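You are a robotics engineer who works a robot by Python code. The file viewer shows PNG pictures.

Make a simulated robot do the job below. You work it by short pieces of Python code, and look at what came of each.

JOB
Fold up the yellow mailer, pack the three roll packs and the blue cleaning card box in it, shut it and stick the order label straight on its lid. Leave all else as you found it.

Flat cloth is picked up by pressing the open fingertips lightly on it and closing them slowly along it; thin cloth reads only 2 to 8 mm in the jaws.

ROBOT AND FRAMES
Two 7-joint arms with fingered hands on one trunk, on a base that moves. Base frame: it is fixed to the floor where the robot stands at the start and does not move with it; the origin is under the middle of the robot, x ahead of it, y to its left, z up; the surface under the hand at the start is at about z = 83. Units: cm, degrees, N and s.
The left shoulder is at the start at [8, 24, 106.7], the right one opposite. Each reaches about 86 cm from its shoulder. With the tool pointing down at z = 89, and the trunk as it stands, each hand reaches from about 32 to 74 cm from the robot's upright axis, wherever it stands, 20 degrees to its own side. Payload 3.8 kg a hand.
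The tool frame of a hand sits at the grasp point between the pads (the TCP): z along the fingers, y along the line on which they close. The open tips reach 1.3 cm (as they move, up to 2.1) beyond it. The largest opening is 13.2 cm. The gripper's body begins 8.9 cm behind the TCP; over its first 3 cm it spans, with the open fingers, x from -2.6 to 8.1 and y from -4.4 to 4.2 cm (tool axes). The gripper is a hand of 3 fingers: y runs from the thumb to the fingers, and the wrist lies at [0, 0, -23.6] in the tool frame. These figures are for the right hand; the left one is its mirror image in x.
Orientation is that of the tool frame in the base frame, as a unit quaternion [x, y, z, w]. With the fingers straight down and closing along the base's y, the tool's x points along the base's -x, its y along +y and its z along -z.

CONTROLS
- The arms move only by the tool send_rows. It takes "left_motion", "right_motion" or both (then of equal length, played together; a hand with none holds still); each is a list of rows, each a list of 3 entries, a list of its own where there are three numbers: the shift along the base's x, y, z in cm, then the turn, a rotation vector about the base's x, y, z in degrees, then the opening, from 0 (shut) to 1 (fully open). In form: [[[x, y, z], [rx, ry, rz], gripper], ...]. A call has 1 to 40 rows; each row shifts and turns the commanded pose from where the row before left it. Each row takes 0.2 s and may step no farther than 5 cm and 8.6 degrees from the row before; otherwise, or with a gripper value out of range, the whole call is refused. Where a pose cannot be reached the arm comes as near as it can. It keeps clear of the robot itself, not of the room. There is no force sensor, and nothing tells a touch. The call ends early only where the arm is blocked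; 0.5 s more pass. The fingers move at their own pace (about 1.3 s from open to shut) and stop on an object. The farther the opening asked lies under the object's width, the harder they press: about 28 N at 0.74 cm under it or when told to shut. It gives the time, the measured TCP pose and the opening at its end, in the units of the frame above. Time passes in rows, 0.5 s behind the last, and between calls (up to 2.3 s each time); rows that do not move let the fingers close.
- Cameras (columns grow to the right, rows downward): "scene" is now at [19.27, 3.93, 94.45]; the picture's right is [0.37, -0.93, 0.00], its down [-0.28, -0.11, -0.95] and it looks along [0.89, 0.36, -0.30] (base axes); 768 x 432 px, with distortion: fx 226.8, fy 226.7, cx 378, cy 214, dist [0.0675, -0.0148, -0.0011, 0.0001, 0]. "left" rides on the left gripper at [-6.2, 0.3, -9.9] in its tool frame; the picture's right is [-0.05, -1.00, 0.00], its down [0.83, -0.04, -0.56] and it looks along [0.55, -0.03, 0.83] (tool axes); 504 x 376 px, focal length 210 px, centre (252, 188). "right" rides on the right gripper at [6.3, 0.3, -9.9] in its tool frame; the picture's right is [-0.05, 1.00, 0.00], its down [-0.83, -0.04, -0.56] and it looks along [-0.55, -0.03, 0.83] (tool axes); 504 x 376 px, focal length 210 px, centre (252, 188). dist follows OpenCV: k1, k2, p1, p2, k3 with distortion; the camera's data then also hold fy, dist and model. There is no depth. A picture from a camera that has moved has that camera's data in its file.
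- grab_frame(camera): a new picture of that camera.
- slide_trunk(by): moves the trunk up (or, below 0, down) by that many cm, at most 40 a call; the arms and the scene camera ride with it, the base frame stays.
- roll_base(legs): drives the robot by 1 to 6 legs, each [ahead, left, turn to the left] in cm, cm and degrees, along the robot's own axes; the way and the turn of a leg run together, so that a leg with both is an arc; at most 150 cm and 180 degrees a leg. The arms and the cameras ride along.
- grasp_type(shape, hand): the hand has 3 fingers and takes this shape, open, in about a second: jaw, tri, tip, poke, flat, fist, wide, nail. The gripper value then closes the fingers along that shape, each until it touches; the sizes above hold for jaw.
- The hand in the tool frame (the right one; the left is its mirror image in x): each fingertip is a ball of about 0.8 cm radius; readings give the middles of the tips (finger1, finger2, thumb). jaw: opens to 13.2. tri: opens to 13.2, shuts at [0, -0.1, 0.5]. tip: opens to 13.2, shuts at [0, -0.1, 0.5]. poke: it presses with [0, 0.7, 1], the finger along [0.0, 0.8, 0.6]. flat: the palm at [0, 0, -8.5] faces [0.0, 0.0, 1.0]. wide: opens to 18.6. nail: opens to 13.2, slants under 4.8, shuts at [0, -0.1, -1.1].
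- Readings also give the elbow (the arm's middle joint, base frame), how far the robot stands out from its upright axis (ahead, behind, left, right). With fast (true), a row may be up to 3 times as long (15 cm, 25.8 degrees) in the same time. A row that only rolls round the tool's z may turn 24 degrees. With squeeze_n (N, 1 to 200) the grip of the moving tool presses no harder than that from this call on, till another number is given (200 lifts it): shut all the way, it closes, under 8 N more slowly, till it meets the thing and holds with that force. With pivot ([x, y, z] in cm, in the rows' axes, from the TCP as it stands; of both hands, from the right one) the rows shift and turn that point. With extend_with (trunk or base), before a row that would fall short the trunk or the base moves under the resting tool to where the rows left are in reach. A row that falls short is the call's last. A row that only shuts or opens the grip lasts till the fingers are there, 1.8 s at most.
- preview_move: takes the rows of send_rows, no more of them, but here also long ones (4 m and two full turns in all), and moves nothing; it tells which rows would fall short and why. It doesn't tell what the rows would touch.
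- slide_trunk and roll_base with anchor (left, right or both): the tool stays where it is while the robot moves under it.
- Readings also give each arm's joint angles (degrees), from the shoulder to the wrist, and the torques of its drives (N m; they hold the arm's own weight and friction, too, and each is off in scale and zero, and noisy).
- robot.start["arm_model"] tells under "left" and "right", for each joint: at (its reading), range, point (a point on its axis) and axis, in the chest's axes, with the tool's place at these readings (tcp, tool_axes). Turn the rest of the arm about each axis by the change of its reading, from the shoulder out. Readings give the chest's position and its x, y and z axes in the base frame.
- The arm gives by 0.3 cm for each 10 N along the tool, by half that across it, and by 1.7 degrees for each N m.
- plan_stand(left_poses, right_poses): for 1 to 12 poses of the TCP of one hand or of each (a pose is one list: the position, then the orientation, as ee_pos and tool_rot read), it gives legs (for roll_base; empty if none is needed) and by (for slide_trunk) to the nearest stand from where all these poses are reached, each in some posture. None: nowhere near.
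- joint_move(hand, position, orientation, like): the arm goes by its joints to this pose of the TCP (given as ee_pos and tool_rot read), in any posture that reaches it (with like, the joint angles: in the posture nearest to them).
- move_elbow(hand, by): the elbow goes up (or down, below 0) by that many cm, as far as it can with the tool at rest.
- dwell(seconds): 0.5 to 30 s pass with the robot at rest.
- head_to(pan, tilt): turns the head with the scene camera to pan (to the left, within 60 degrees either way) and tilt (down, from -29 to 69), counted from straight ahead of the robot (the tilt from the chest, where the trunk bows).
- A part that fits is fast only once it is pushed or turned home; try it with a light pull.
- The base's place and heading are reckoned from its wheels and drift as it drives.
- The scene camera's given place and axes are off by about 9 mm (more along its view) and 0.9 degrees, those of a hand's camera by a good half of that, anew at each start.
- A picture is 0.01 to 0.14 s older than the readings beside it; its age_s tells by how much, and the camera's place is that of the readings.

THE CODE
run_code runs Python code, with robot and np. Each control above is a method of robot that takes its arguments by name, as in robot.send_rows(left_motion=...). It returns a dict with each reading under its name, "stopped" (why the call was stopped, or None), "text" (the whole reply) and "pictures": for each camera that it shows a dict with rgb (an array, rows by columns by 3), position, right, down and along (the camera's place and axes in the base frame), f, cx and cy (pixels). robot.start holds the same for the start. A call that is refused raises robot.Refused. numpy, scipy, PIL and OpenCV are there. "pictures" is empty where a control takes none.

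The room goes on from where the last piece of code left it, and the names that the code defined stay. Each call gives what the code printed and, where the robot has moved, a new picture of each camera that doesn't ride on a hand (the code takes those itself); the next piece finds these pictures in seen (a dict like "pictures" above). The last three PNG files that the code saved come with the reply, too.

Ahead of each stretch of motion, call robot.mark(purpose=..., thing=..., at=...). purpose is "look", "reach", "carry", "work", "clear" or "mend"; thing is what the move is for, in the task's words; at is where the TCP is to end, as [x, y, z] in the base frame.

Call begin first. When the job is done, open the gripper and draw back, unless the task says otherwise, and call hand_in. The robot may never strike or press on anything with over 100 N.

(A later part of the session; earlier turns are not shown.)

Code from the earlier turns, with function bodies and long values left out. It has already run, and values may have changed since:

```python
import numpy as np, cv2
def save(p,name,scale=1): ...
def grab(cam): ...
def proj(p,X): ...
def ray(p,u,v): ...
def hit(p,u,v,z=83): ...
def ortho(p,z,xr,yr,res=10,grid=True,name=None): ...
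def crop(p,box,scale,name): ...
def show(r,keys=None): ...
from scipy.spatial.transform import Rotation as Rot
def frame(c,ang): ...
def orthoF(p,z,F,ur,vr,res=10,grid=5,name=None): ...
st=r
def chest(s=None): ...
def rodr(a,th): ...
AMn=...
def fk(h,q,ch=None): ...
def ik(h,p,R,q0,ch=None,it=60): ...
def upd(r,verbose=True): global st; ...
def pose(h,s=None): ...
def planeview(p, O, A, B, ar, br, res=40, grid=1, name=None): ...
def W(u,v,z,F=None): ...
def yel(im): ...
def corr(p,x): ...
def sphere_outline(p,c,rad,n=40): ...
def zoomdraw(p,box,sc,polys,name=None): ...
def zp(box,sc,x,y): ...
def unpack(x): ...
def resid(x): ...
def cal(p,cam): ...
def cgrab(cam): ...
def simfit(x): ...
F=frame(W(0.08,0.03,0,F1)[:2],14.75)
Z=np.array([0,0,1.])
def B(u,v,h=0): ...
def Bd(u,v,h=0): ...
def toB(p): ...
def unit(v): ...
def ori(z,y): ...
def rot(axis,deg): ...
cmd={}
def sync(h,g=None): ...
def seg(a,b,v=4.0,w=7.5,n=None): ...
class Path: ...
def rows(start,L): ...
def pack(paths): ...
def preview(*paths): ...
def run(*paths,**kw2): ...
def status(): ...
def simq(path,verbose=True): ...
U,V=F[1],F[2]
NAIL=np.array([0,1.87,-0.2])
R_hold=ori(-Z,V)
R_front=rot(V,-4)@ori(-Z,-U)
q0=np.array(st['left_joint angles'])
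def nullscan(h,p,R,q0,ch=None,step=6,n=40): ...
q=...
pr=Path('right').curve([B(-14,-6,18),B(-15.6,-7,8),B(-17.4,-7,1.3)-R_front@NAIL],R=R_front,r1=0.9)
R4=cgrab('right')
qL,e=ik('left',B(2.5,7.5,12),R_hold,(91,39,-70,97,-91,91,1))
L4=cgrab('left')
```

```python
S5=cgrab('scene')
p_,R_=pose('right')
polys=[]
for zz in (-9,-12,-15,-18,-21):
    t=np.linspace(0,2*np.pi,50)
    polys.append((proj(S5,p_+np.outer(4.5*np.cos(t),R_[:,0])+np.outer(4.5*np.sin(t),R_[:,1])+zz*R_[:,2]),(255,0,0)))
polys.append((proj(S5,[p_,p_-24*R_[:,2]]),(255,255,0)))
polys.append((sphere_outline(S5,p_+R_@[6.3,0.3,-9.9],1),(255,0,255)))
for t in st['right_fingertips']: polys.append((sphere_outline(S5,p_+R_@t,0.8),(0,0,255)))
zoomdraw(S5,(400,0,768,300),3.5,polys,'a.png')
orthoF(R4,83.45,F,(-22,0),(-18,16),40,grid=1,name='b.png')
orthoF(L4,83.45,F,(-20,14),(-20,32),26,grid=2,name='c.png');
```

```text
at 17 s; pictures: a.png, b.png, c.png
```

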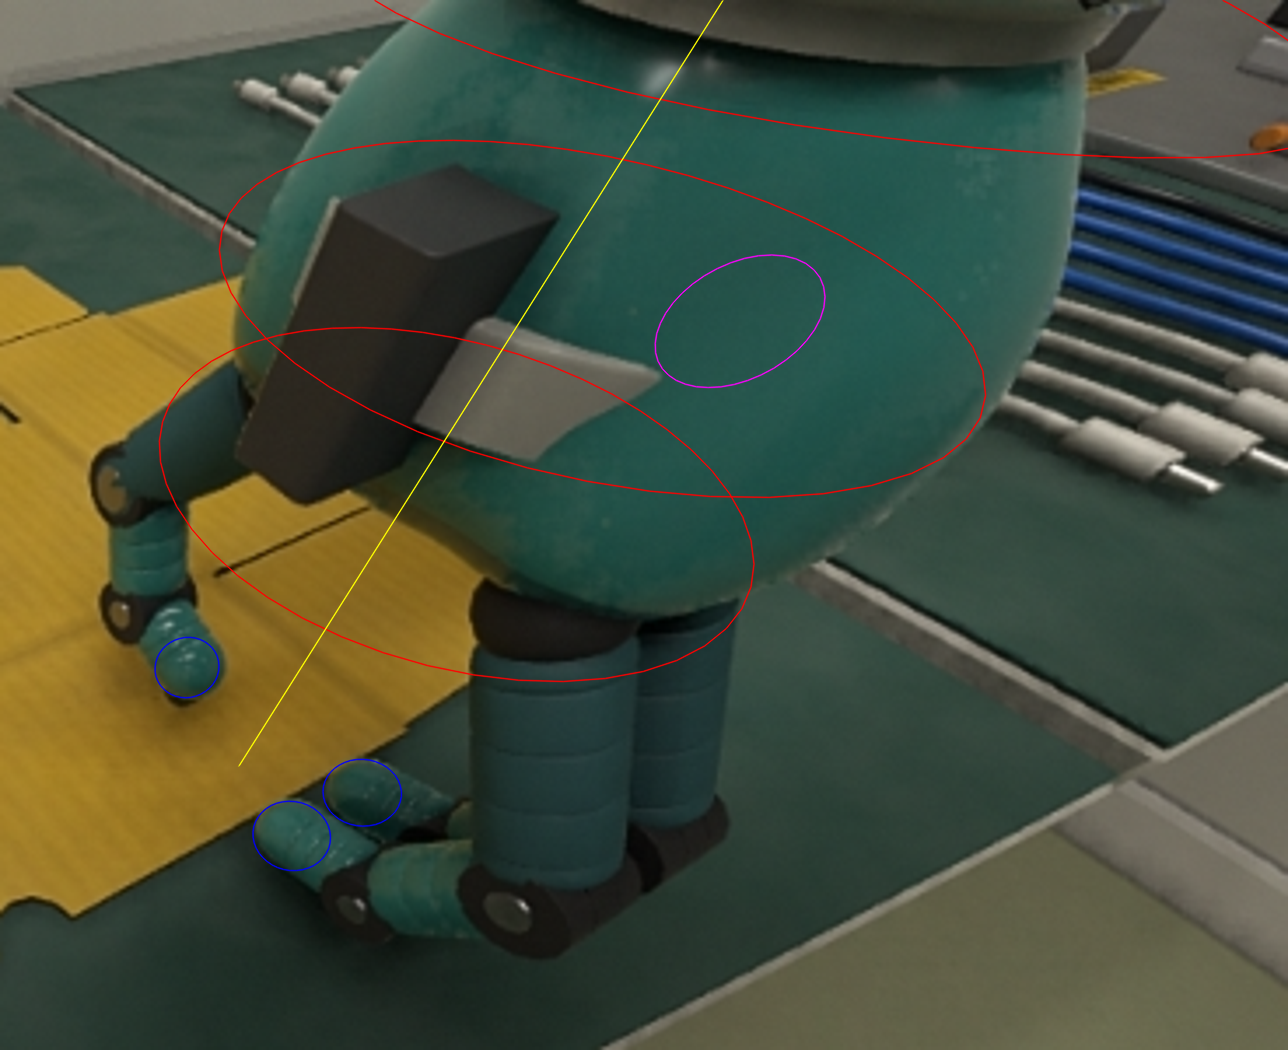

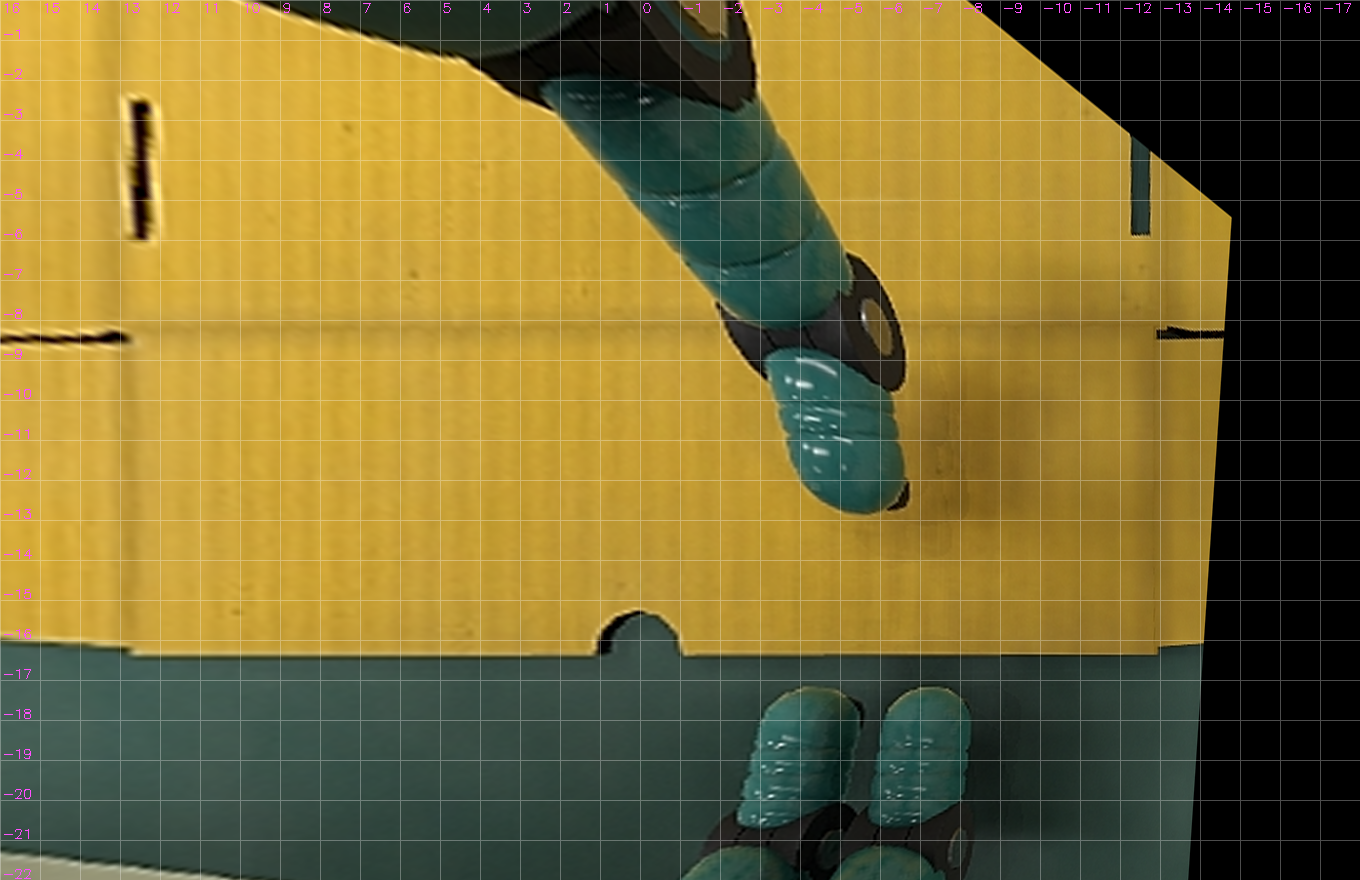

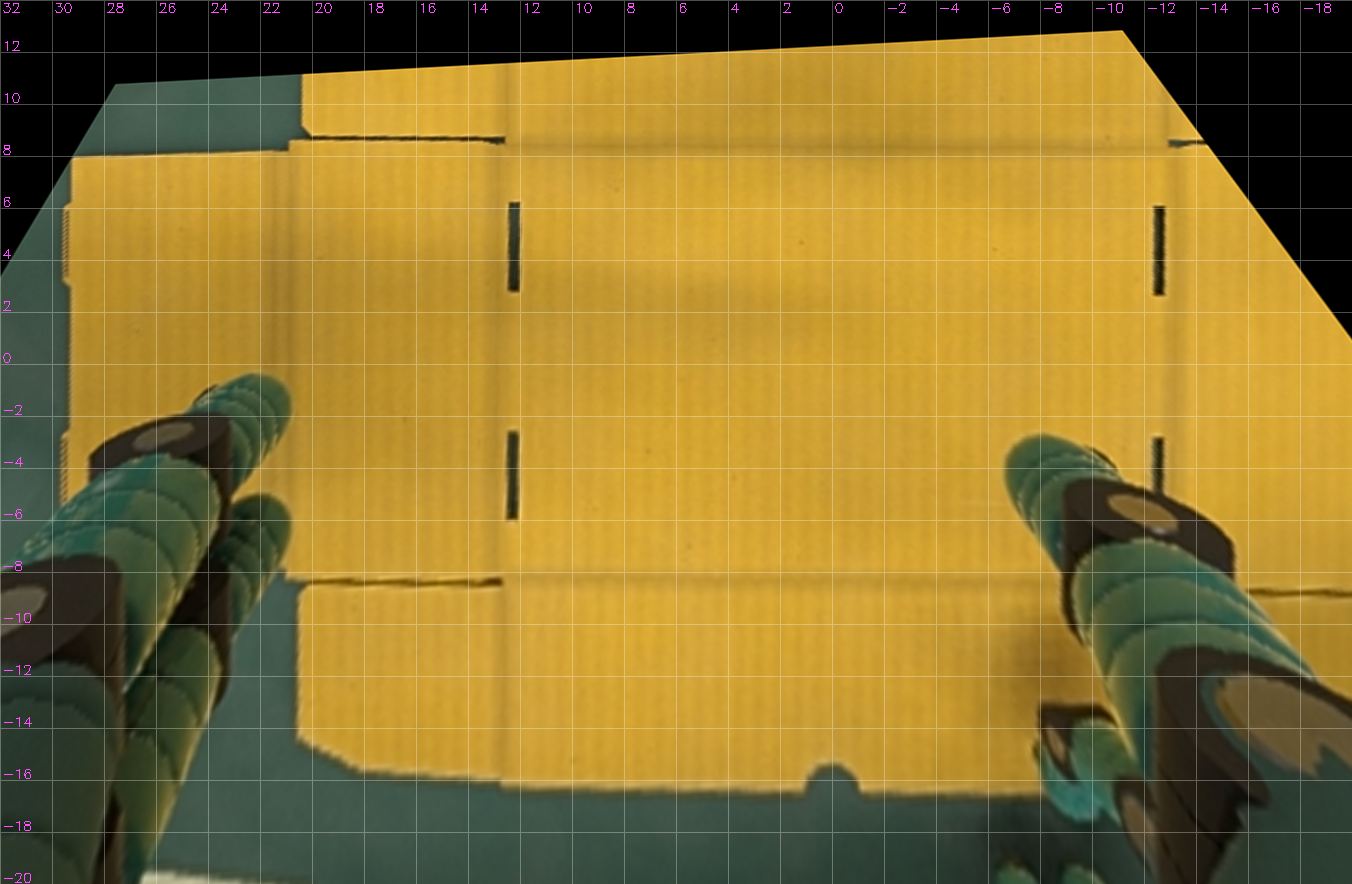

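```python
run(Path('left').to(B(2.5,6.5,3.0),g=0.45,n=5))
tz=max(t[2] for t in st['left_fingertips'])+0.8
print('tip reach',tz)
tq0=np.array(st['left_joint torques'])
run(Path('left').to(B(2.5,6.5,0.2+tz-0.3),n=4))
print(tq0,st['left_joint torques'])
```

```text
t 18.1 rows 5 stopped: None
  left box [2.51 6.51 2.86] meas-cmd [ 0.01  0.01 -0.14] drot [-0.   0.2  0.1] w 7.02 tips [[-1.24, 3.81, 0.64], [1.21, 3.91, 0.54], [-0.04, -4.52, 0.48]] q [83.0, 35.8, -75.2, 94.2, -99.7, 84.0, -0.1]
  right box [-15.41  -7.03   1.17] meas-cmd [ 0.11 -0.03 -0.06] drot [ 0.1 -0.1 -0.1] w 3.22 tips [[1.13, 2.36, -1.17], [-1.16, 2.42, -1.14], [-0.02, -2.65, -1.26]] q [70.5, 56.4, -76.8, 134.5, 65.8, -83.2, -100.6]
tip reach 1.44
t 19.3 rows 4 stopped: None
  left box [2.43 6.5  1.53] meas-cmd [-0.07 -0.    0.19] drot [ 0.   0.  -0.2] w 5.92 tips [[-1.2, 3.81, 0.59], [1.23, 3.81, 0.48], [0.03, -3.89, 0.41]] q [81.9, 35.1, -76.1, 93.3, -100.9, 82.8, -0.4]
  right box [-15.42  -7.03   1.17] meas-cmd [ 0.1  -0.03 -0.06] drot [ 0.1 -0.1 -0.1] w 3.22 tips [[1.13, 2.36, -1.17], [-1.16, 2.42, -1.14], [-0.02, -2.65, -1.26]] q [70.5, 56.4, -76.8, 134.5, 65.8, -83.2, -100.7]
[15.03  4.71  7.24  0.63 -0.14 -0.14  0.28] [14.28, 3.53, 6.3, -0.11, -0.14, -0.09, 0.2]
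at 19 s; pictures: scene
```

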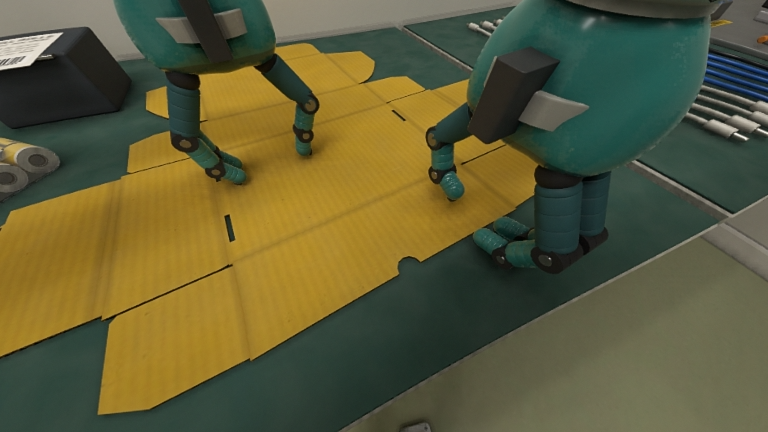

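```python
robot.mark(purpose='reach',thing='the front wall of the yellow mailer',at=(B(-16.85,-7,-0.15)-R_front@NAIL).round(1).tolist())
tq0=np.array(st['right_joint torques'])
run(Path('left').by([0,0,-0.15],n=2),Path('right').to(B(-16.85,-7,-0.15),tip=NAIL,n=4))
print(tq0,st['right_joint torques'])
R5=cgrab('right'); S5=cgrab('scene')
save(R5,'a.png',2); crop(S5,(400,150,620,300),6,'b.png')
orthoF(R5,83.45,F,(-22,-4),(-16,16),40,grid=1,name='c.png');
```

```text
t 20.4 rows 4 stopped: None
  left box [2.44 6.48 1.51] meas-cmd [-0.06 -0.02  0.32] drot [ 0.1  0.  -0. ] w 5.94 tips [[-1.2, 3.81, 0.59], [1.23, 3.81, 0.48], [0.03, -3.89, 0.41]] q [82.0, 35.0, -76.2, 93.2, -101.0, 83.0, -0.4]
  right box [-14.94  -6.99  -0.34] meas-cmd [ 0.03  0.01 -0.12] drot [ 0.2 -0.2 -0.1] w 3.22 tips [[1.13, 2.36, -1.17], [-1.16, 2.42, -1.14], [-0.02, -2.65, -1.26]] q [69.3, 55.3, -78.0, 132.3, 63.9, -82.1, -101.7]
[ 1.054e+01  5.030e+00  5.220e+00  2.780e+00 -1.800e-01  1.000e-02
  1.000e-01] [11.41, 5.45, 5.23, 3.26, -0.2, 0.0, 0.1]
at 20 s; pictures: scene, a.png, b.png, c.png
```

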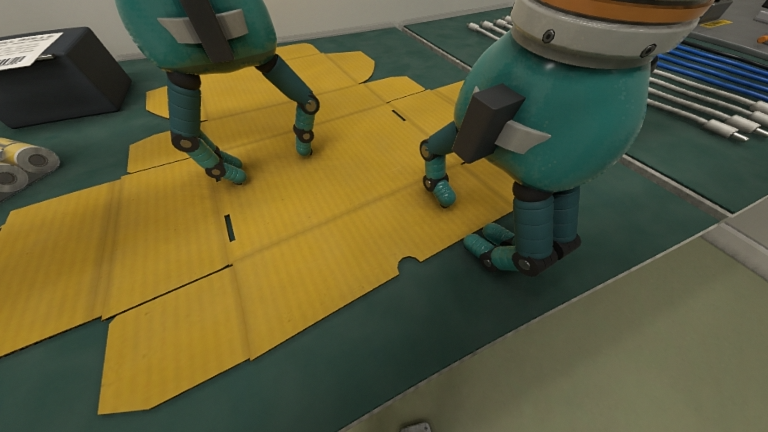

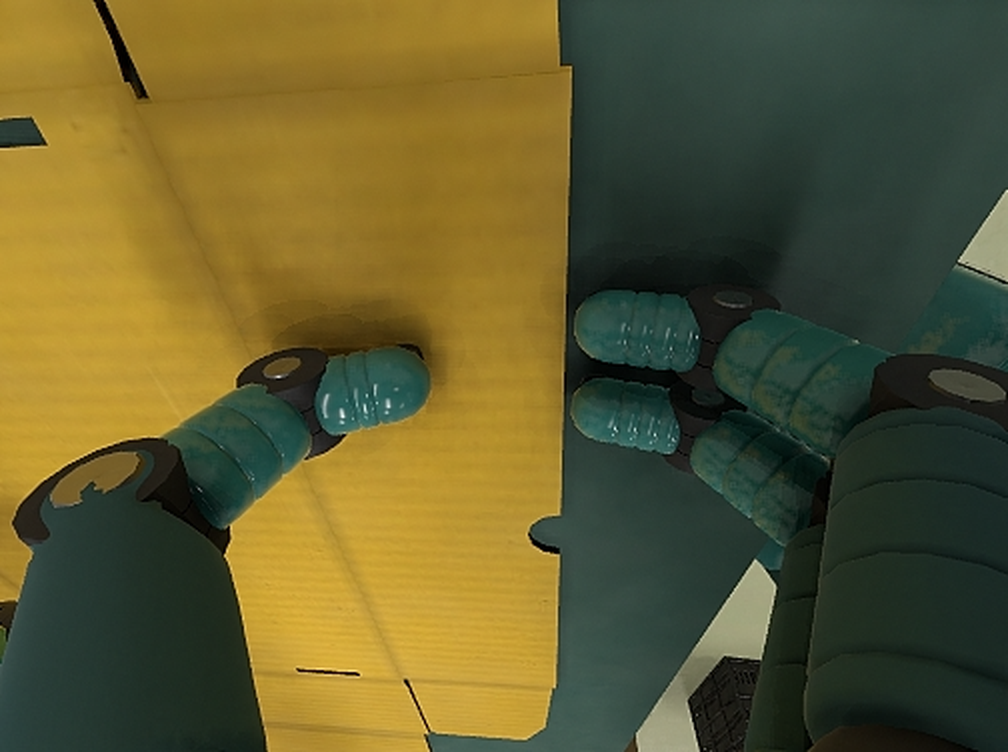

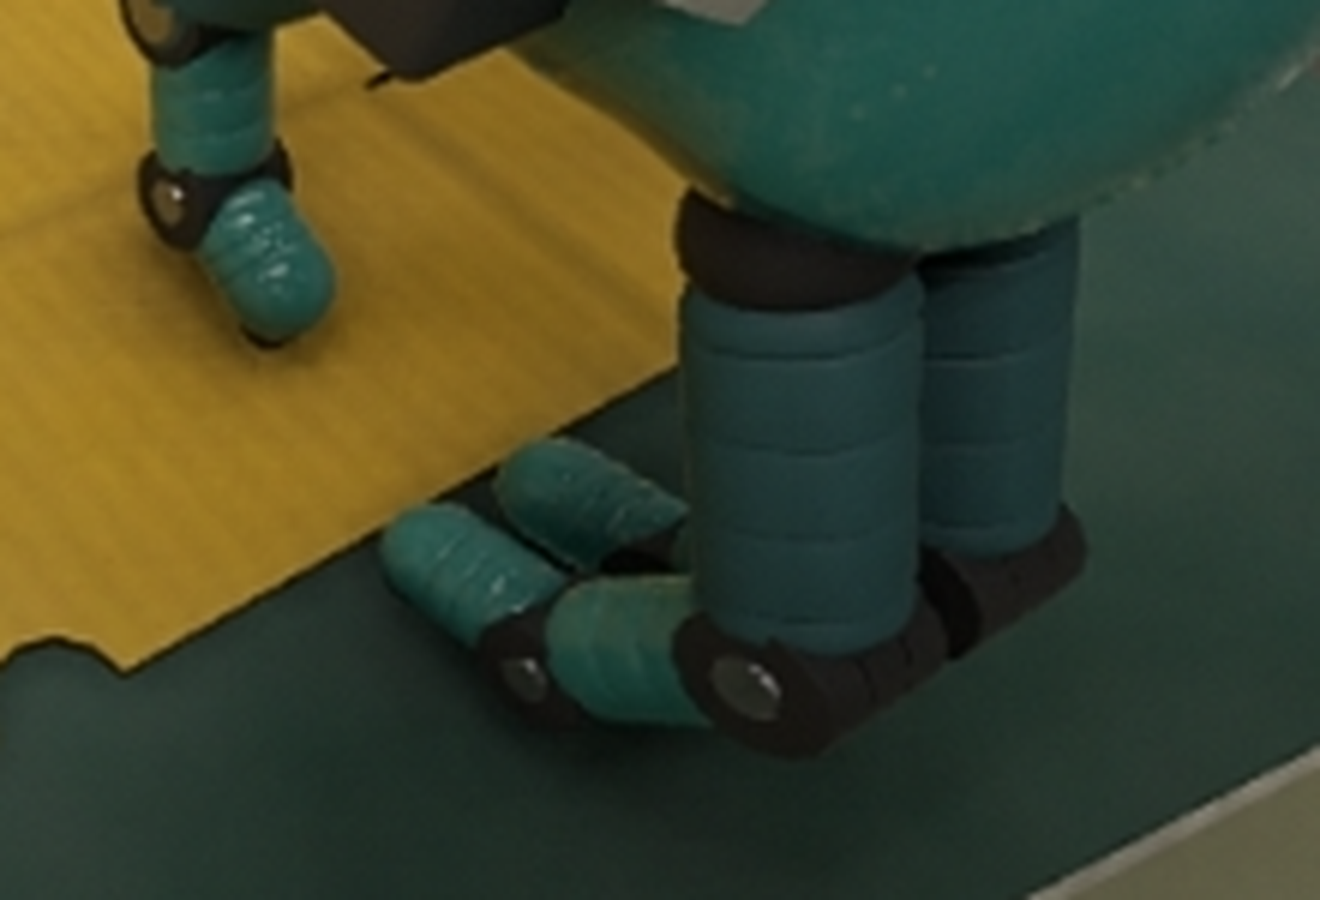

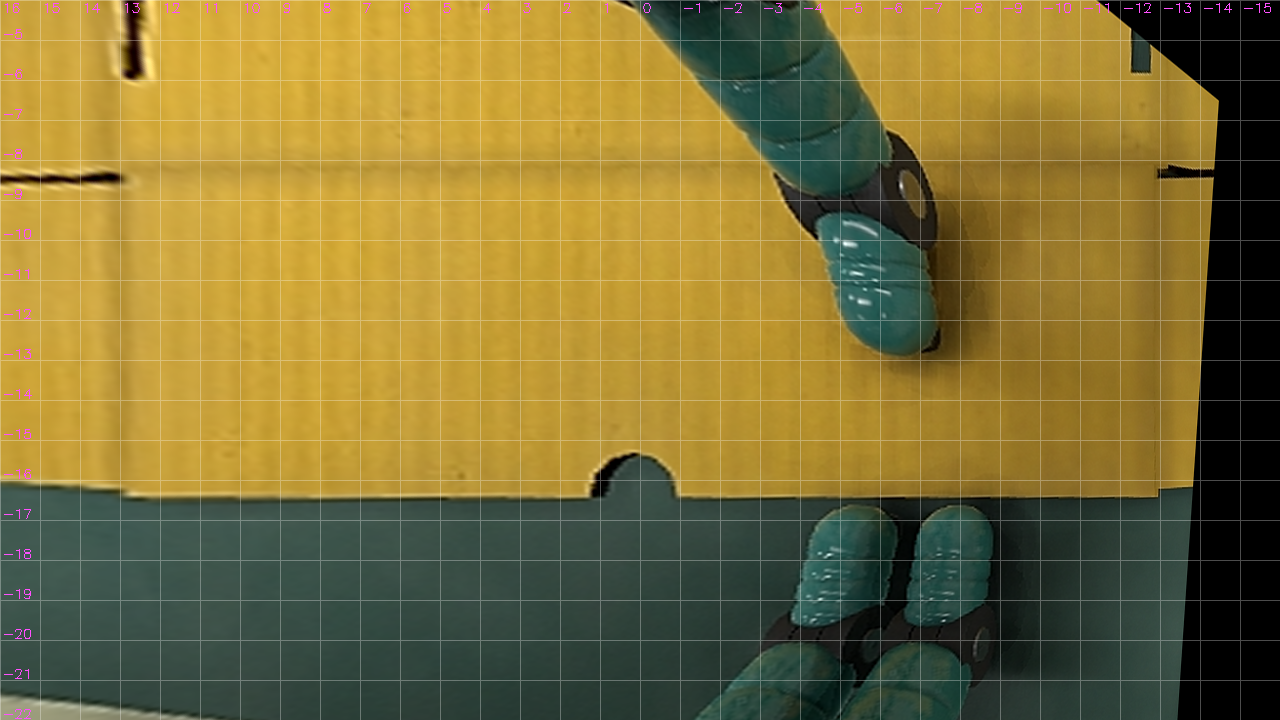

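```python
tq0=np.array(st['right_joint torques'])
run(Path('right').by([0,0,-0.3],n=2))
print(tq0,st['right_joint torques'])
R6=cgrab('right'); S6=cgrab('scene')
p_,R_=pose('right'); pl_,Rl_=pose('left')
polys=[(sphere_outline(S6,p_+R_@t,0.8),(0,0,255)) for t in st['right_fingertips']]+[(sphere_outline(S6,pl_+Rl_@t,0.8),(0,0,255)) for t in st['left_fingertips']]
zoomdraw(S6,(400,150,620,300),6,polys,'b.png'); zoomdraw(S6,(160,90,340,200),7,polys,'a.png');
```

```text
t 21.1 rows 2 stopped: None
  left box [2.43 6.5  1.55] meas-cmd [-0.07 -0.    0.36] drot [ 0.5  0.1 -0. ] w 5.86 tips [[-1.24, 3.83, 0.57], [1.19, 3.82, 0.59], [0.03, -3.89, 0.41]] q [82.0, 34.8, -76.2, 93.0, -100.9, 83.1, -0.4]
  right box [-15.03  -7.03  -0.41] meas-cmd [-0.06 -0.03  0.11] drot [ 0.1 -0.1 -0.1] w 3.33 tips [[1.13, 2.36, -1.17], [-1.16, 2.42, -1.14], [-0.02, -2.65, -1.26]] q [69.2, 55.3, -78.0, 132.0, 63.9, -81.9, -101.9]
[11.41  5.45  5.23  3.26 -0.2   0.    0.1 ] [9.94, 4.65, 4.47, 1.99, -0.43, -0.06, 0.1]
at 21 s; pictures: scene, b.png, a.png
```

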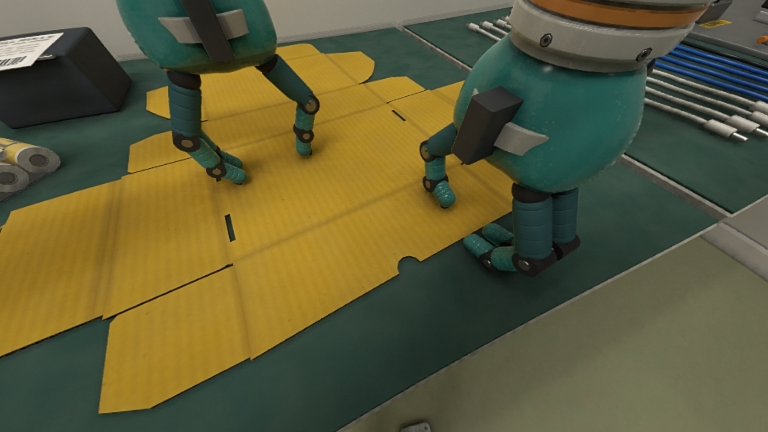

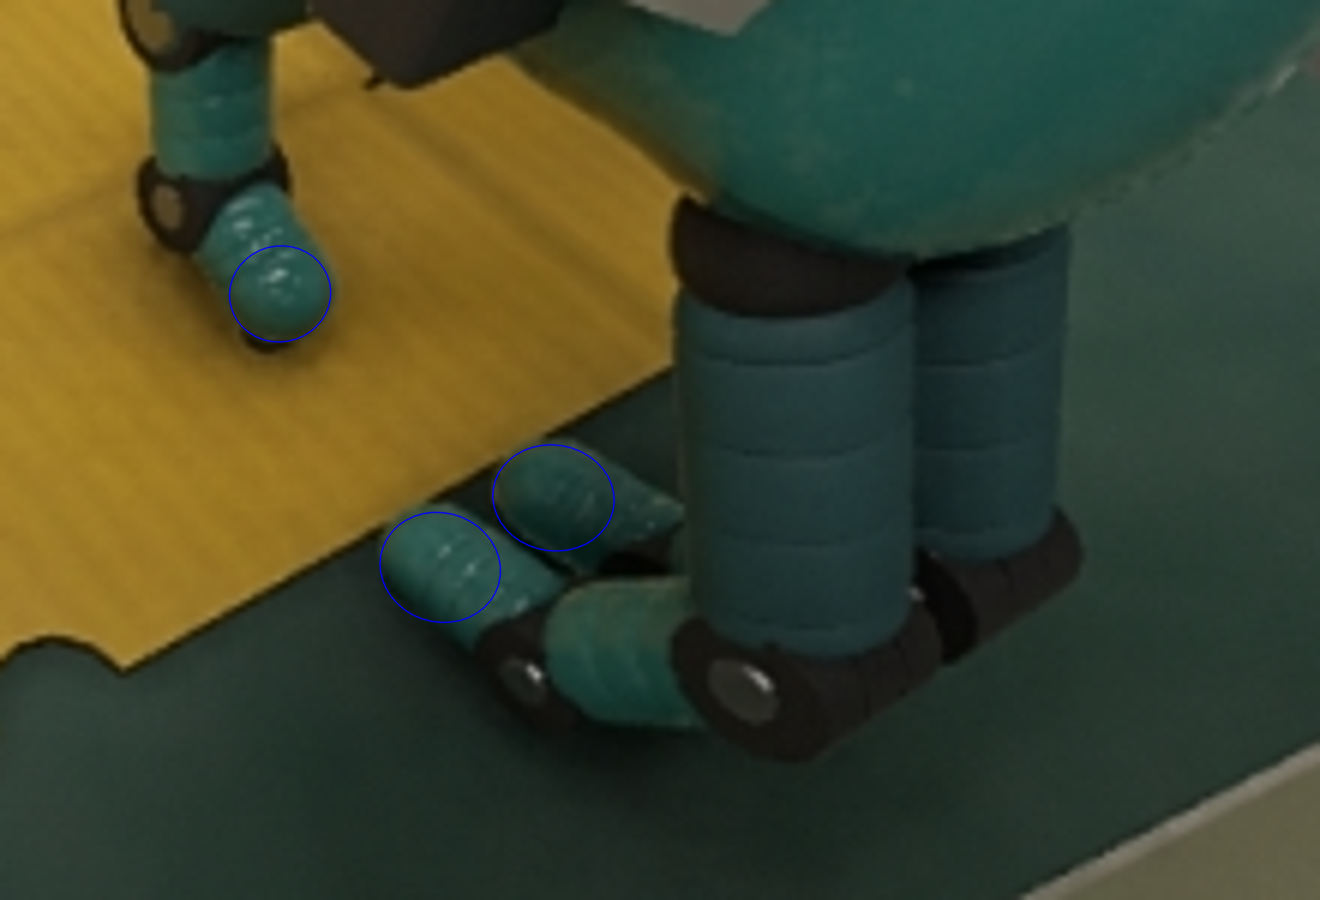

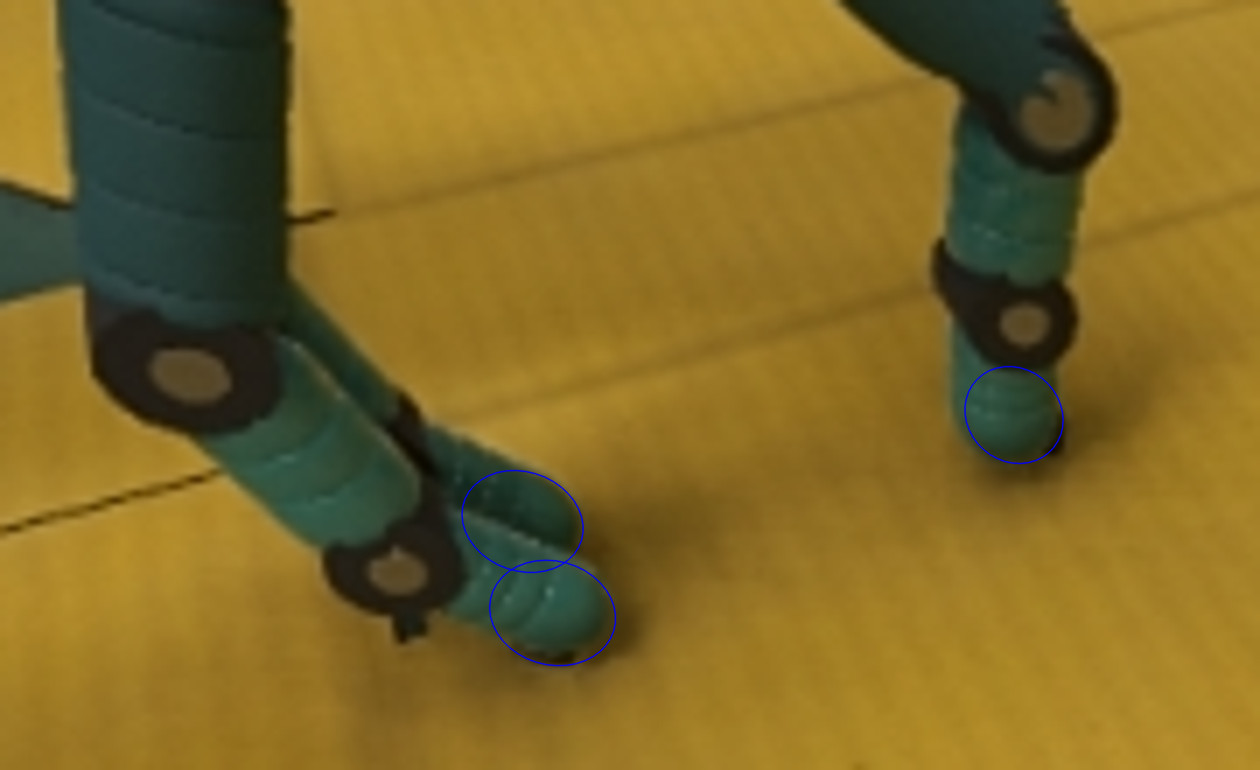

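```python
robot.mark(purpose='work',thing='the front wall of the yellow mailer',at=st['right_ee_pos'])
run(Path('right').to(g=0.0,n=1),squeeze_n=5)
R6=cgrab('right'); S6=cgrab('scene')
save(R6,'a.png',2); crop(S6,(400,150,620,300),6,'b.png')
```

```text
t 22.2 rows 1 stopped: None
  left box [2.42 6.47 1.48] meas-cmd [-0.08 -0.03  0.29] drot [-0.   0.1 -0.2] w 5.91 tips [[-1.12, 3.82, 0.43], [1.15, 3.78, 0.54], [-0.07, -3.88, 0.33]] q [81.9, 35.0, -76.1, 93.2, -101.0, 82.8, -0.4]
  right box [-15.04  -7.    -0.41] meas-cmd [-0.07  0.    0.11] drot [ 0.2 -0.2 -0.1] w 2.29 tips [[1.22, 2.0, -1.13], [-1.24, 1.99, -1.15], [-0.02, -1.77, -1.24]] q [69.2, 55.2, -78.1, 132.2, 63.7, -82.0, -101.7]
at 22 s; pictures: scene, a.png, b.png
```

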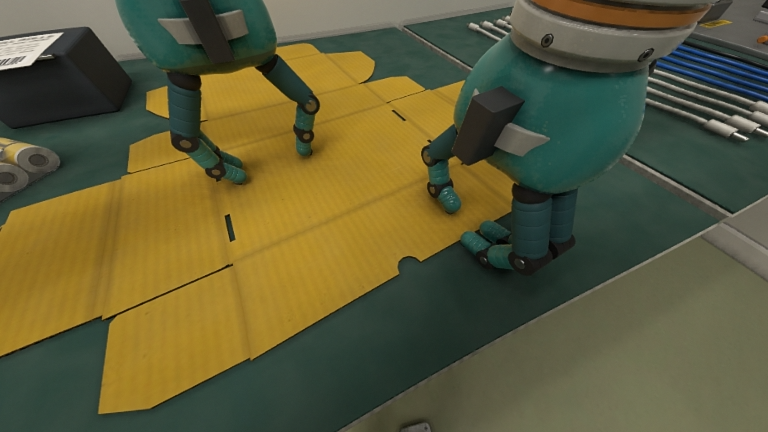

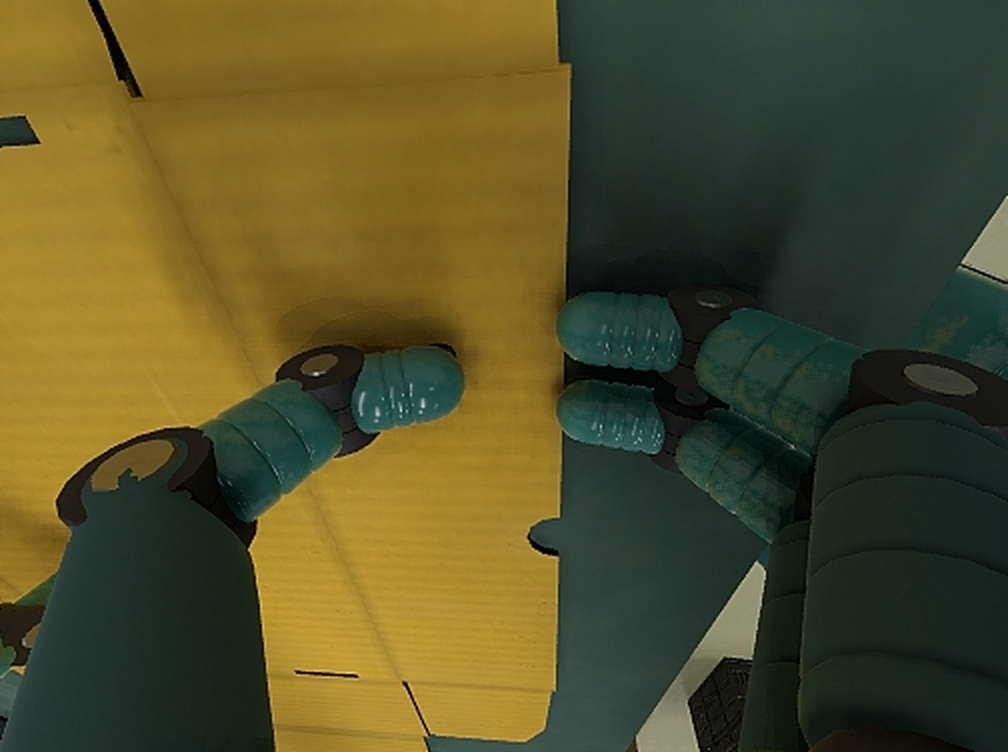

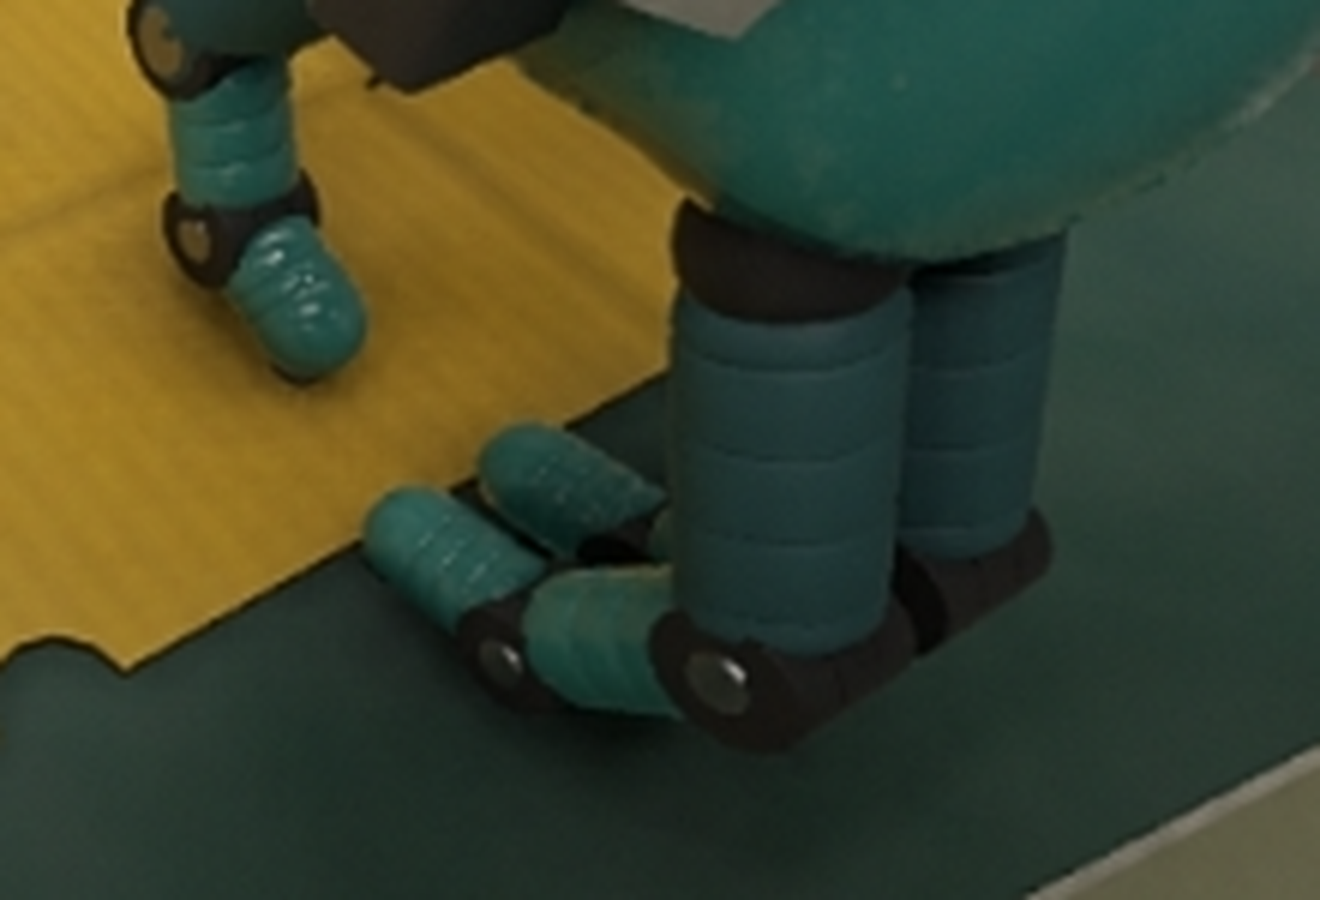

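```python
pr=Path('right').by(Bd(0.2,0,0.05),n=1).by(Bd(0.08,0,0.5),n=2).by(Bd(0.15,0,1.2),n=3)
run(pr)
R6=cgrab('right'); S6=cgrab('scene')
save(R6,'a.png',2); crop(S6,(380,130,620,300),5.5,'b.png')
```

```text
t 23.9 rows 6 stopped: None
  left box [2.44 6.47 1.54] meas-cmd [-0.06 -0.03  0.35] drot [ 0.2  0.  -0. ] w 5.95 tips [[-1.12, 3.82, 0.43], [1.15, 3.78, 0.54], [-0.01, -3.88, 0.4]] q [82.0, 34.9, -76.2, 93.0, -100.9, 83.1, -0.4]
  right box [-14.61  -7.04   1.16] meas-cmd [-0.07 -0.04 -0.07] drot [ 0.1 -0.2 -0.1] w 1.5 tips [[1.18, 2.14, -1.12], [-1.24, 1.99, -1.15], [-0.04, -0.88, -1.21]] q [70.9, 55.9, -76.6, 132.7, 66.4, -82.9, -102.0]
at 24 s; pictures: scene, a.png, b.png
```

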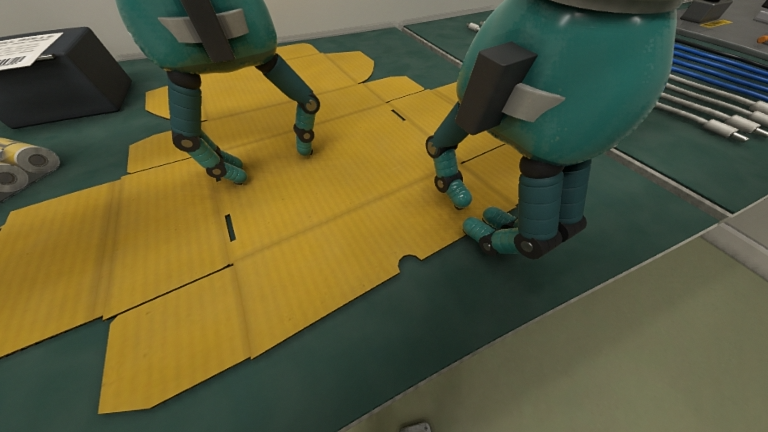

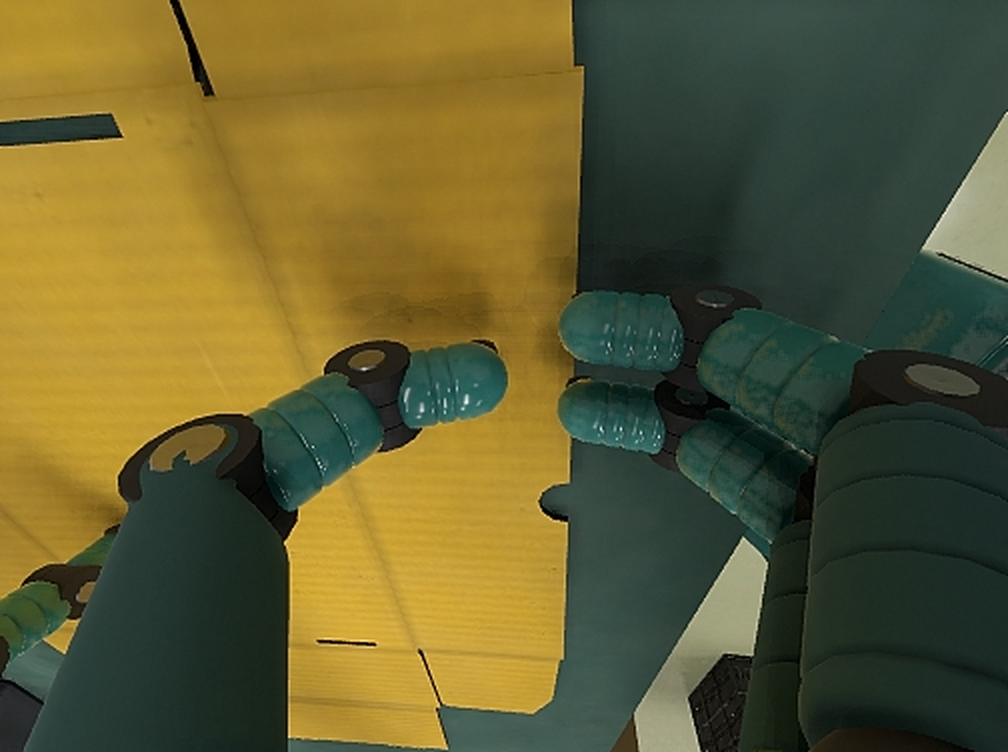

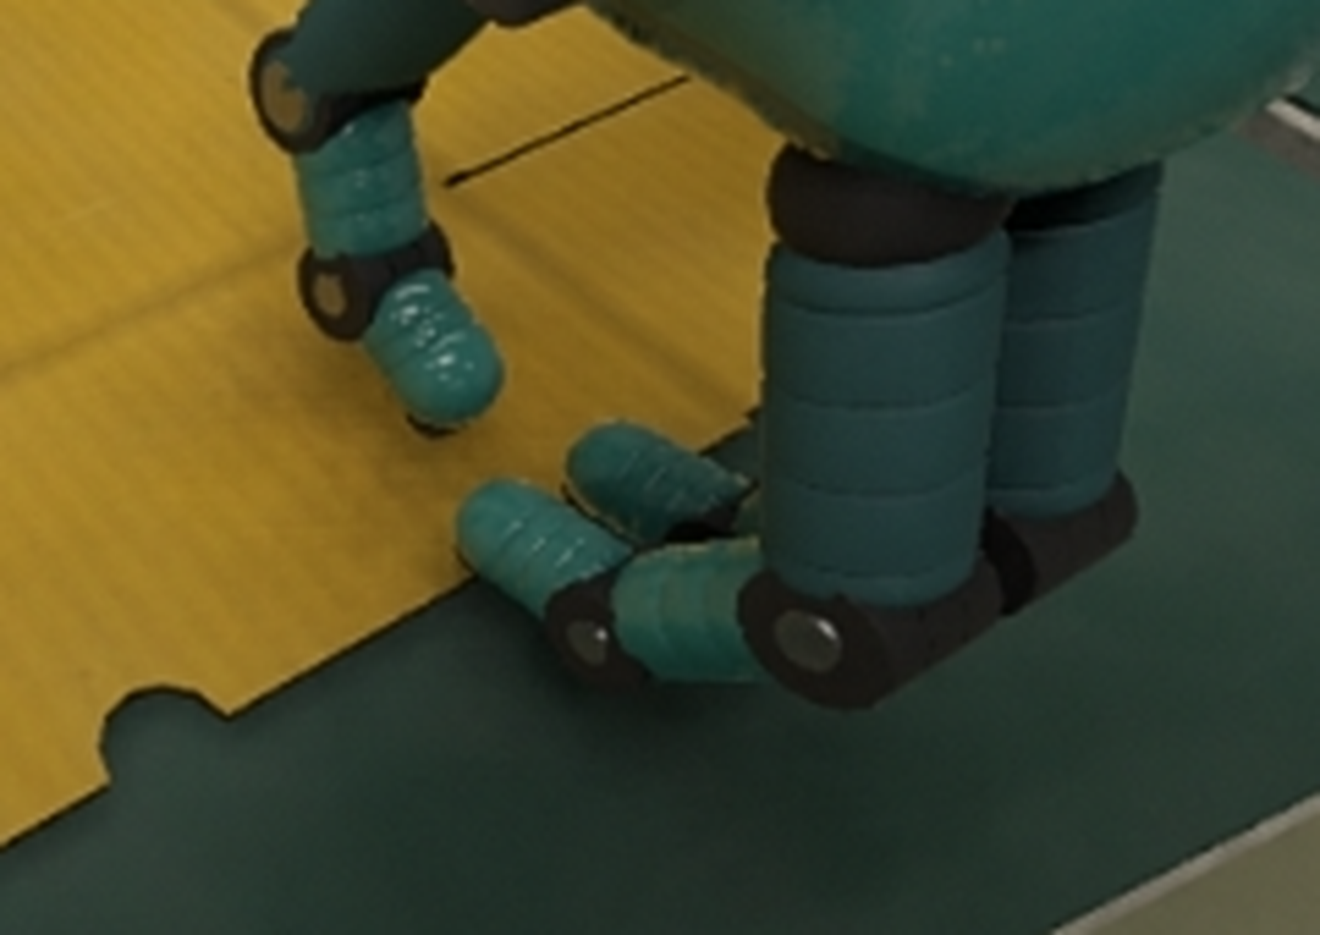

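```python
R_front=rot(V,-2.5)@ori(-Z,-U)
BALL=np.array([0,2.39,-1.15])
robot.mark(purpose='mend',thing='the front wall of the yellow mailer',at=(B(-16.5,-7,0.4)-R_front@BALL).round(1).tolist())
pr=Path('right').to(B(-17.5,-7,1.5),R=R_front,tip=BALL,g=0.25,n=3).to(B(-17.4,-7,0.42),tip=BALL,n=3).to(B(-16.55,-7,0.42),tip=BALL,n=4)
run(pr,squeeze_n=20)
print(st['right_joint torques'])
R7=cgrab('right'); S7=cgrab('scene')
save(R7,'a.png',2); crop(S7,(380,130,620,300),5.5,'b.png')
orthoF(R7,83.45,F,(-22,-4),(-16,16),40,grid=1,name='c.png');
```

```text
t 27.0 rows 10 stopped: None
  left box [2.43 6.46 1.52] meas-cmd [-0.07 -0.04  0.33] drot [ 0.1 -0.1 -0. ] w 5.95 tips [[-1.12, 3.82, 0.43], [1.15, 3.78, 0.54], [-0.01, -3.88, 0.4]] q [82.0, 34.9, -76.2, 93.0, -101.1, 83.0, -0.4]
  right box [-14.31  -7.    -0.31] meas-cmd [-0.19 -0.    0.31] drot [ 0.1 -0.   0. ] w 3.41 tips [[1.15, 2.6, -1.1], [-1.16, 2.53, -1.19], [0.0, -2.5, -1.17]] q [70.0, 54.4, -77.7, 129.4, 66.6, -82.0, -104.0]
[11.42, 5.02, 4.54, 0.29, -1.37, 0.17, 0.17]
at 27 s; pictures: scene, a.png, b.png, c.png
```

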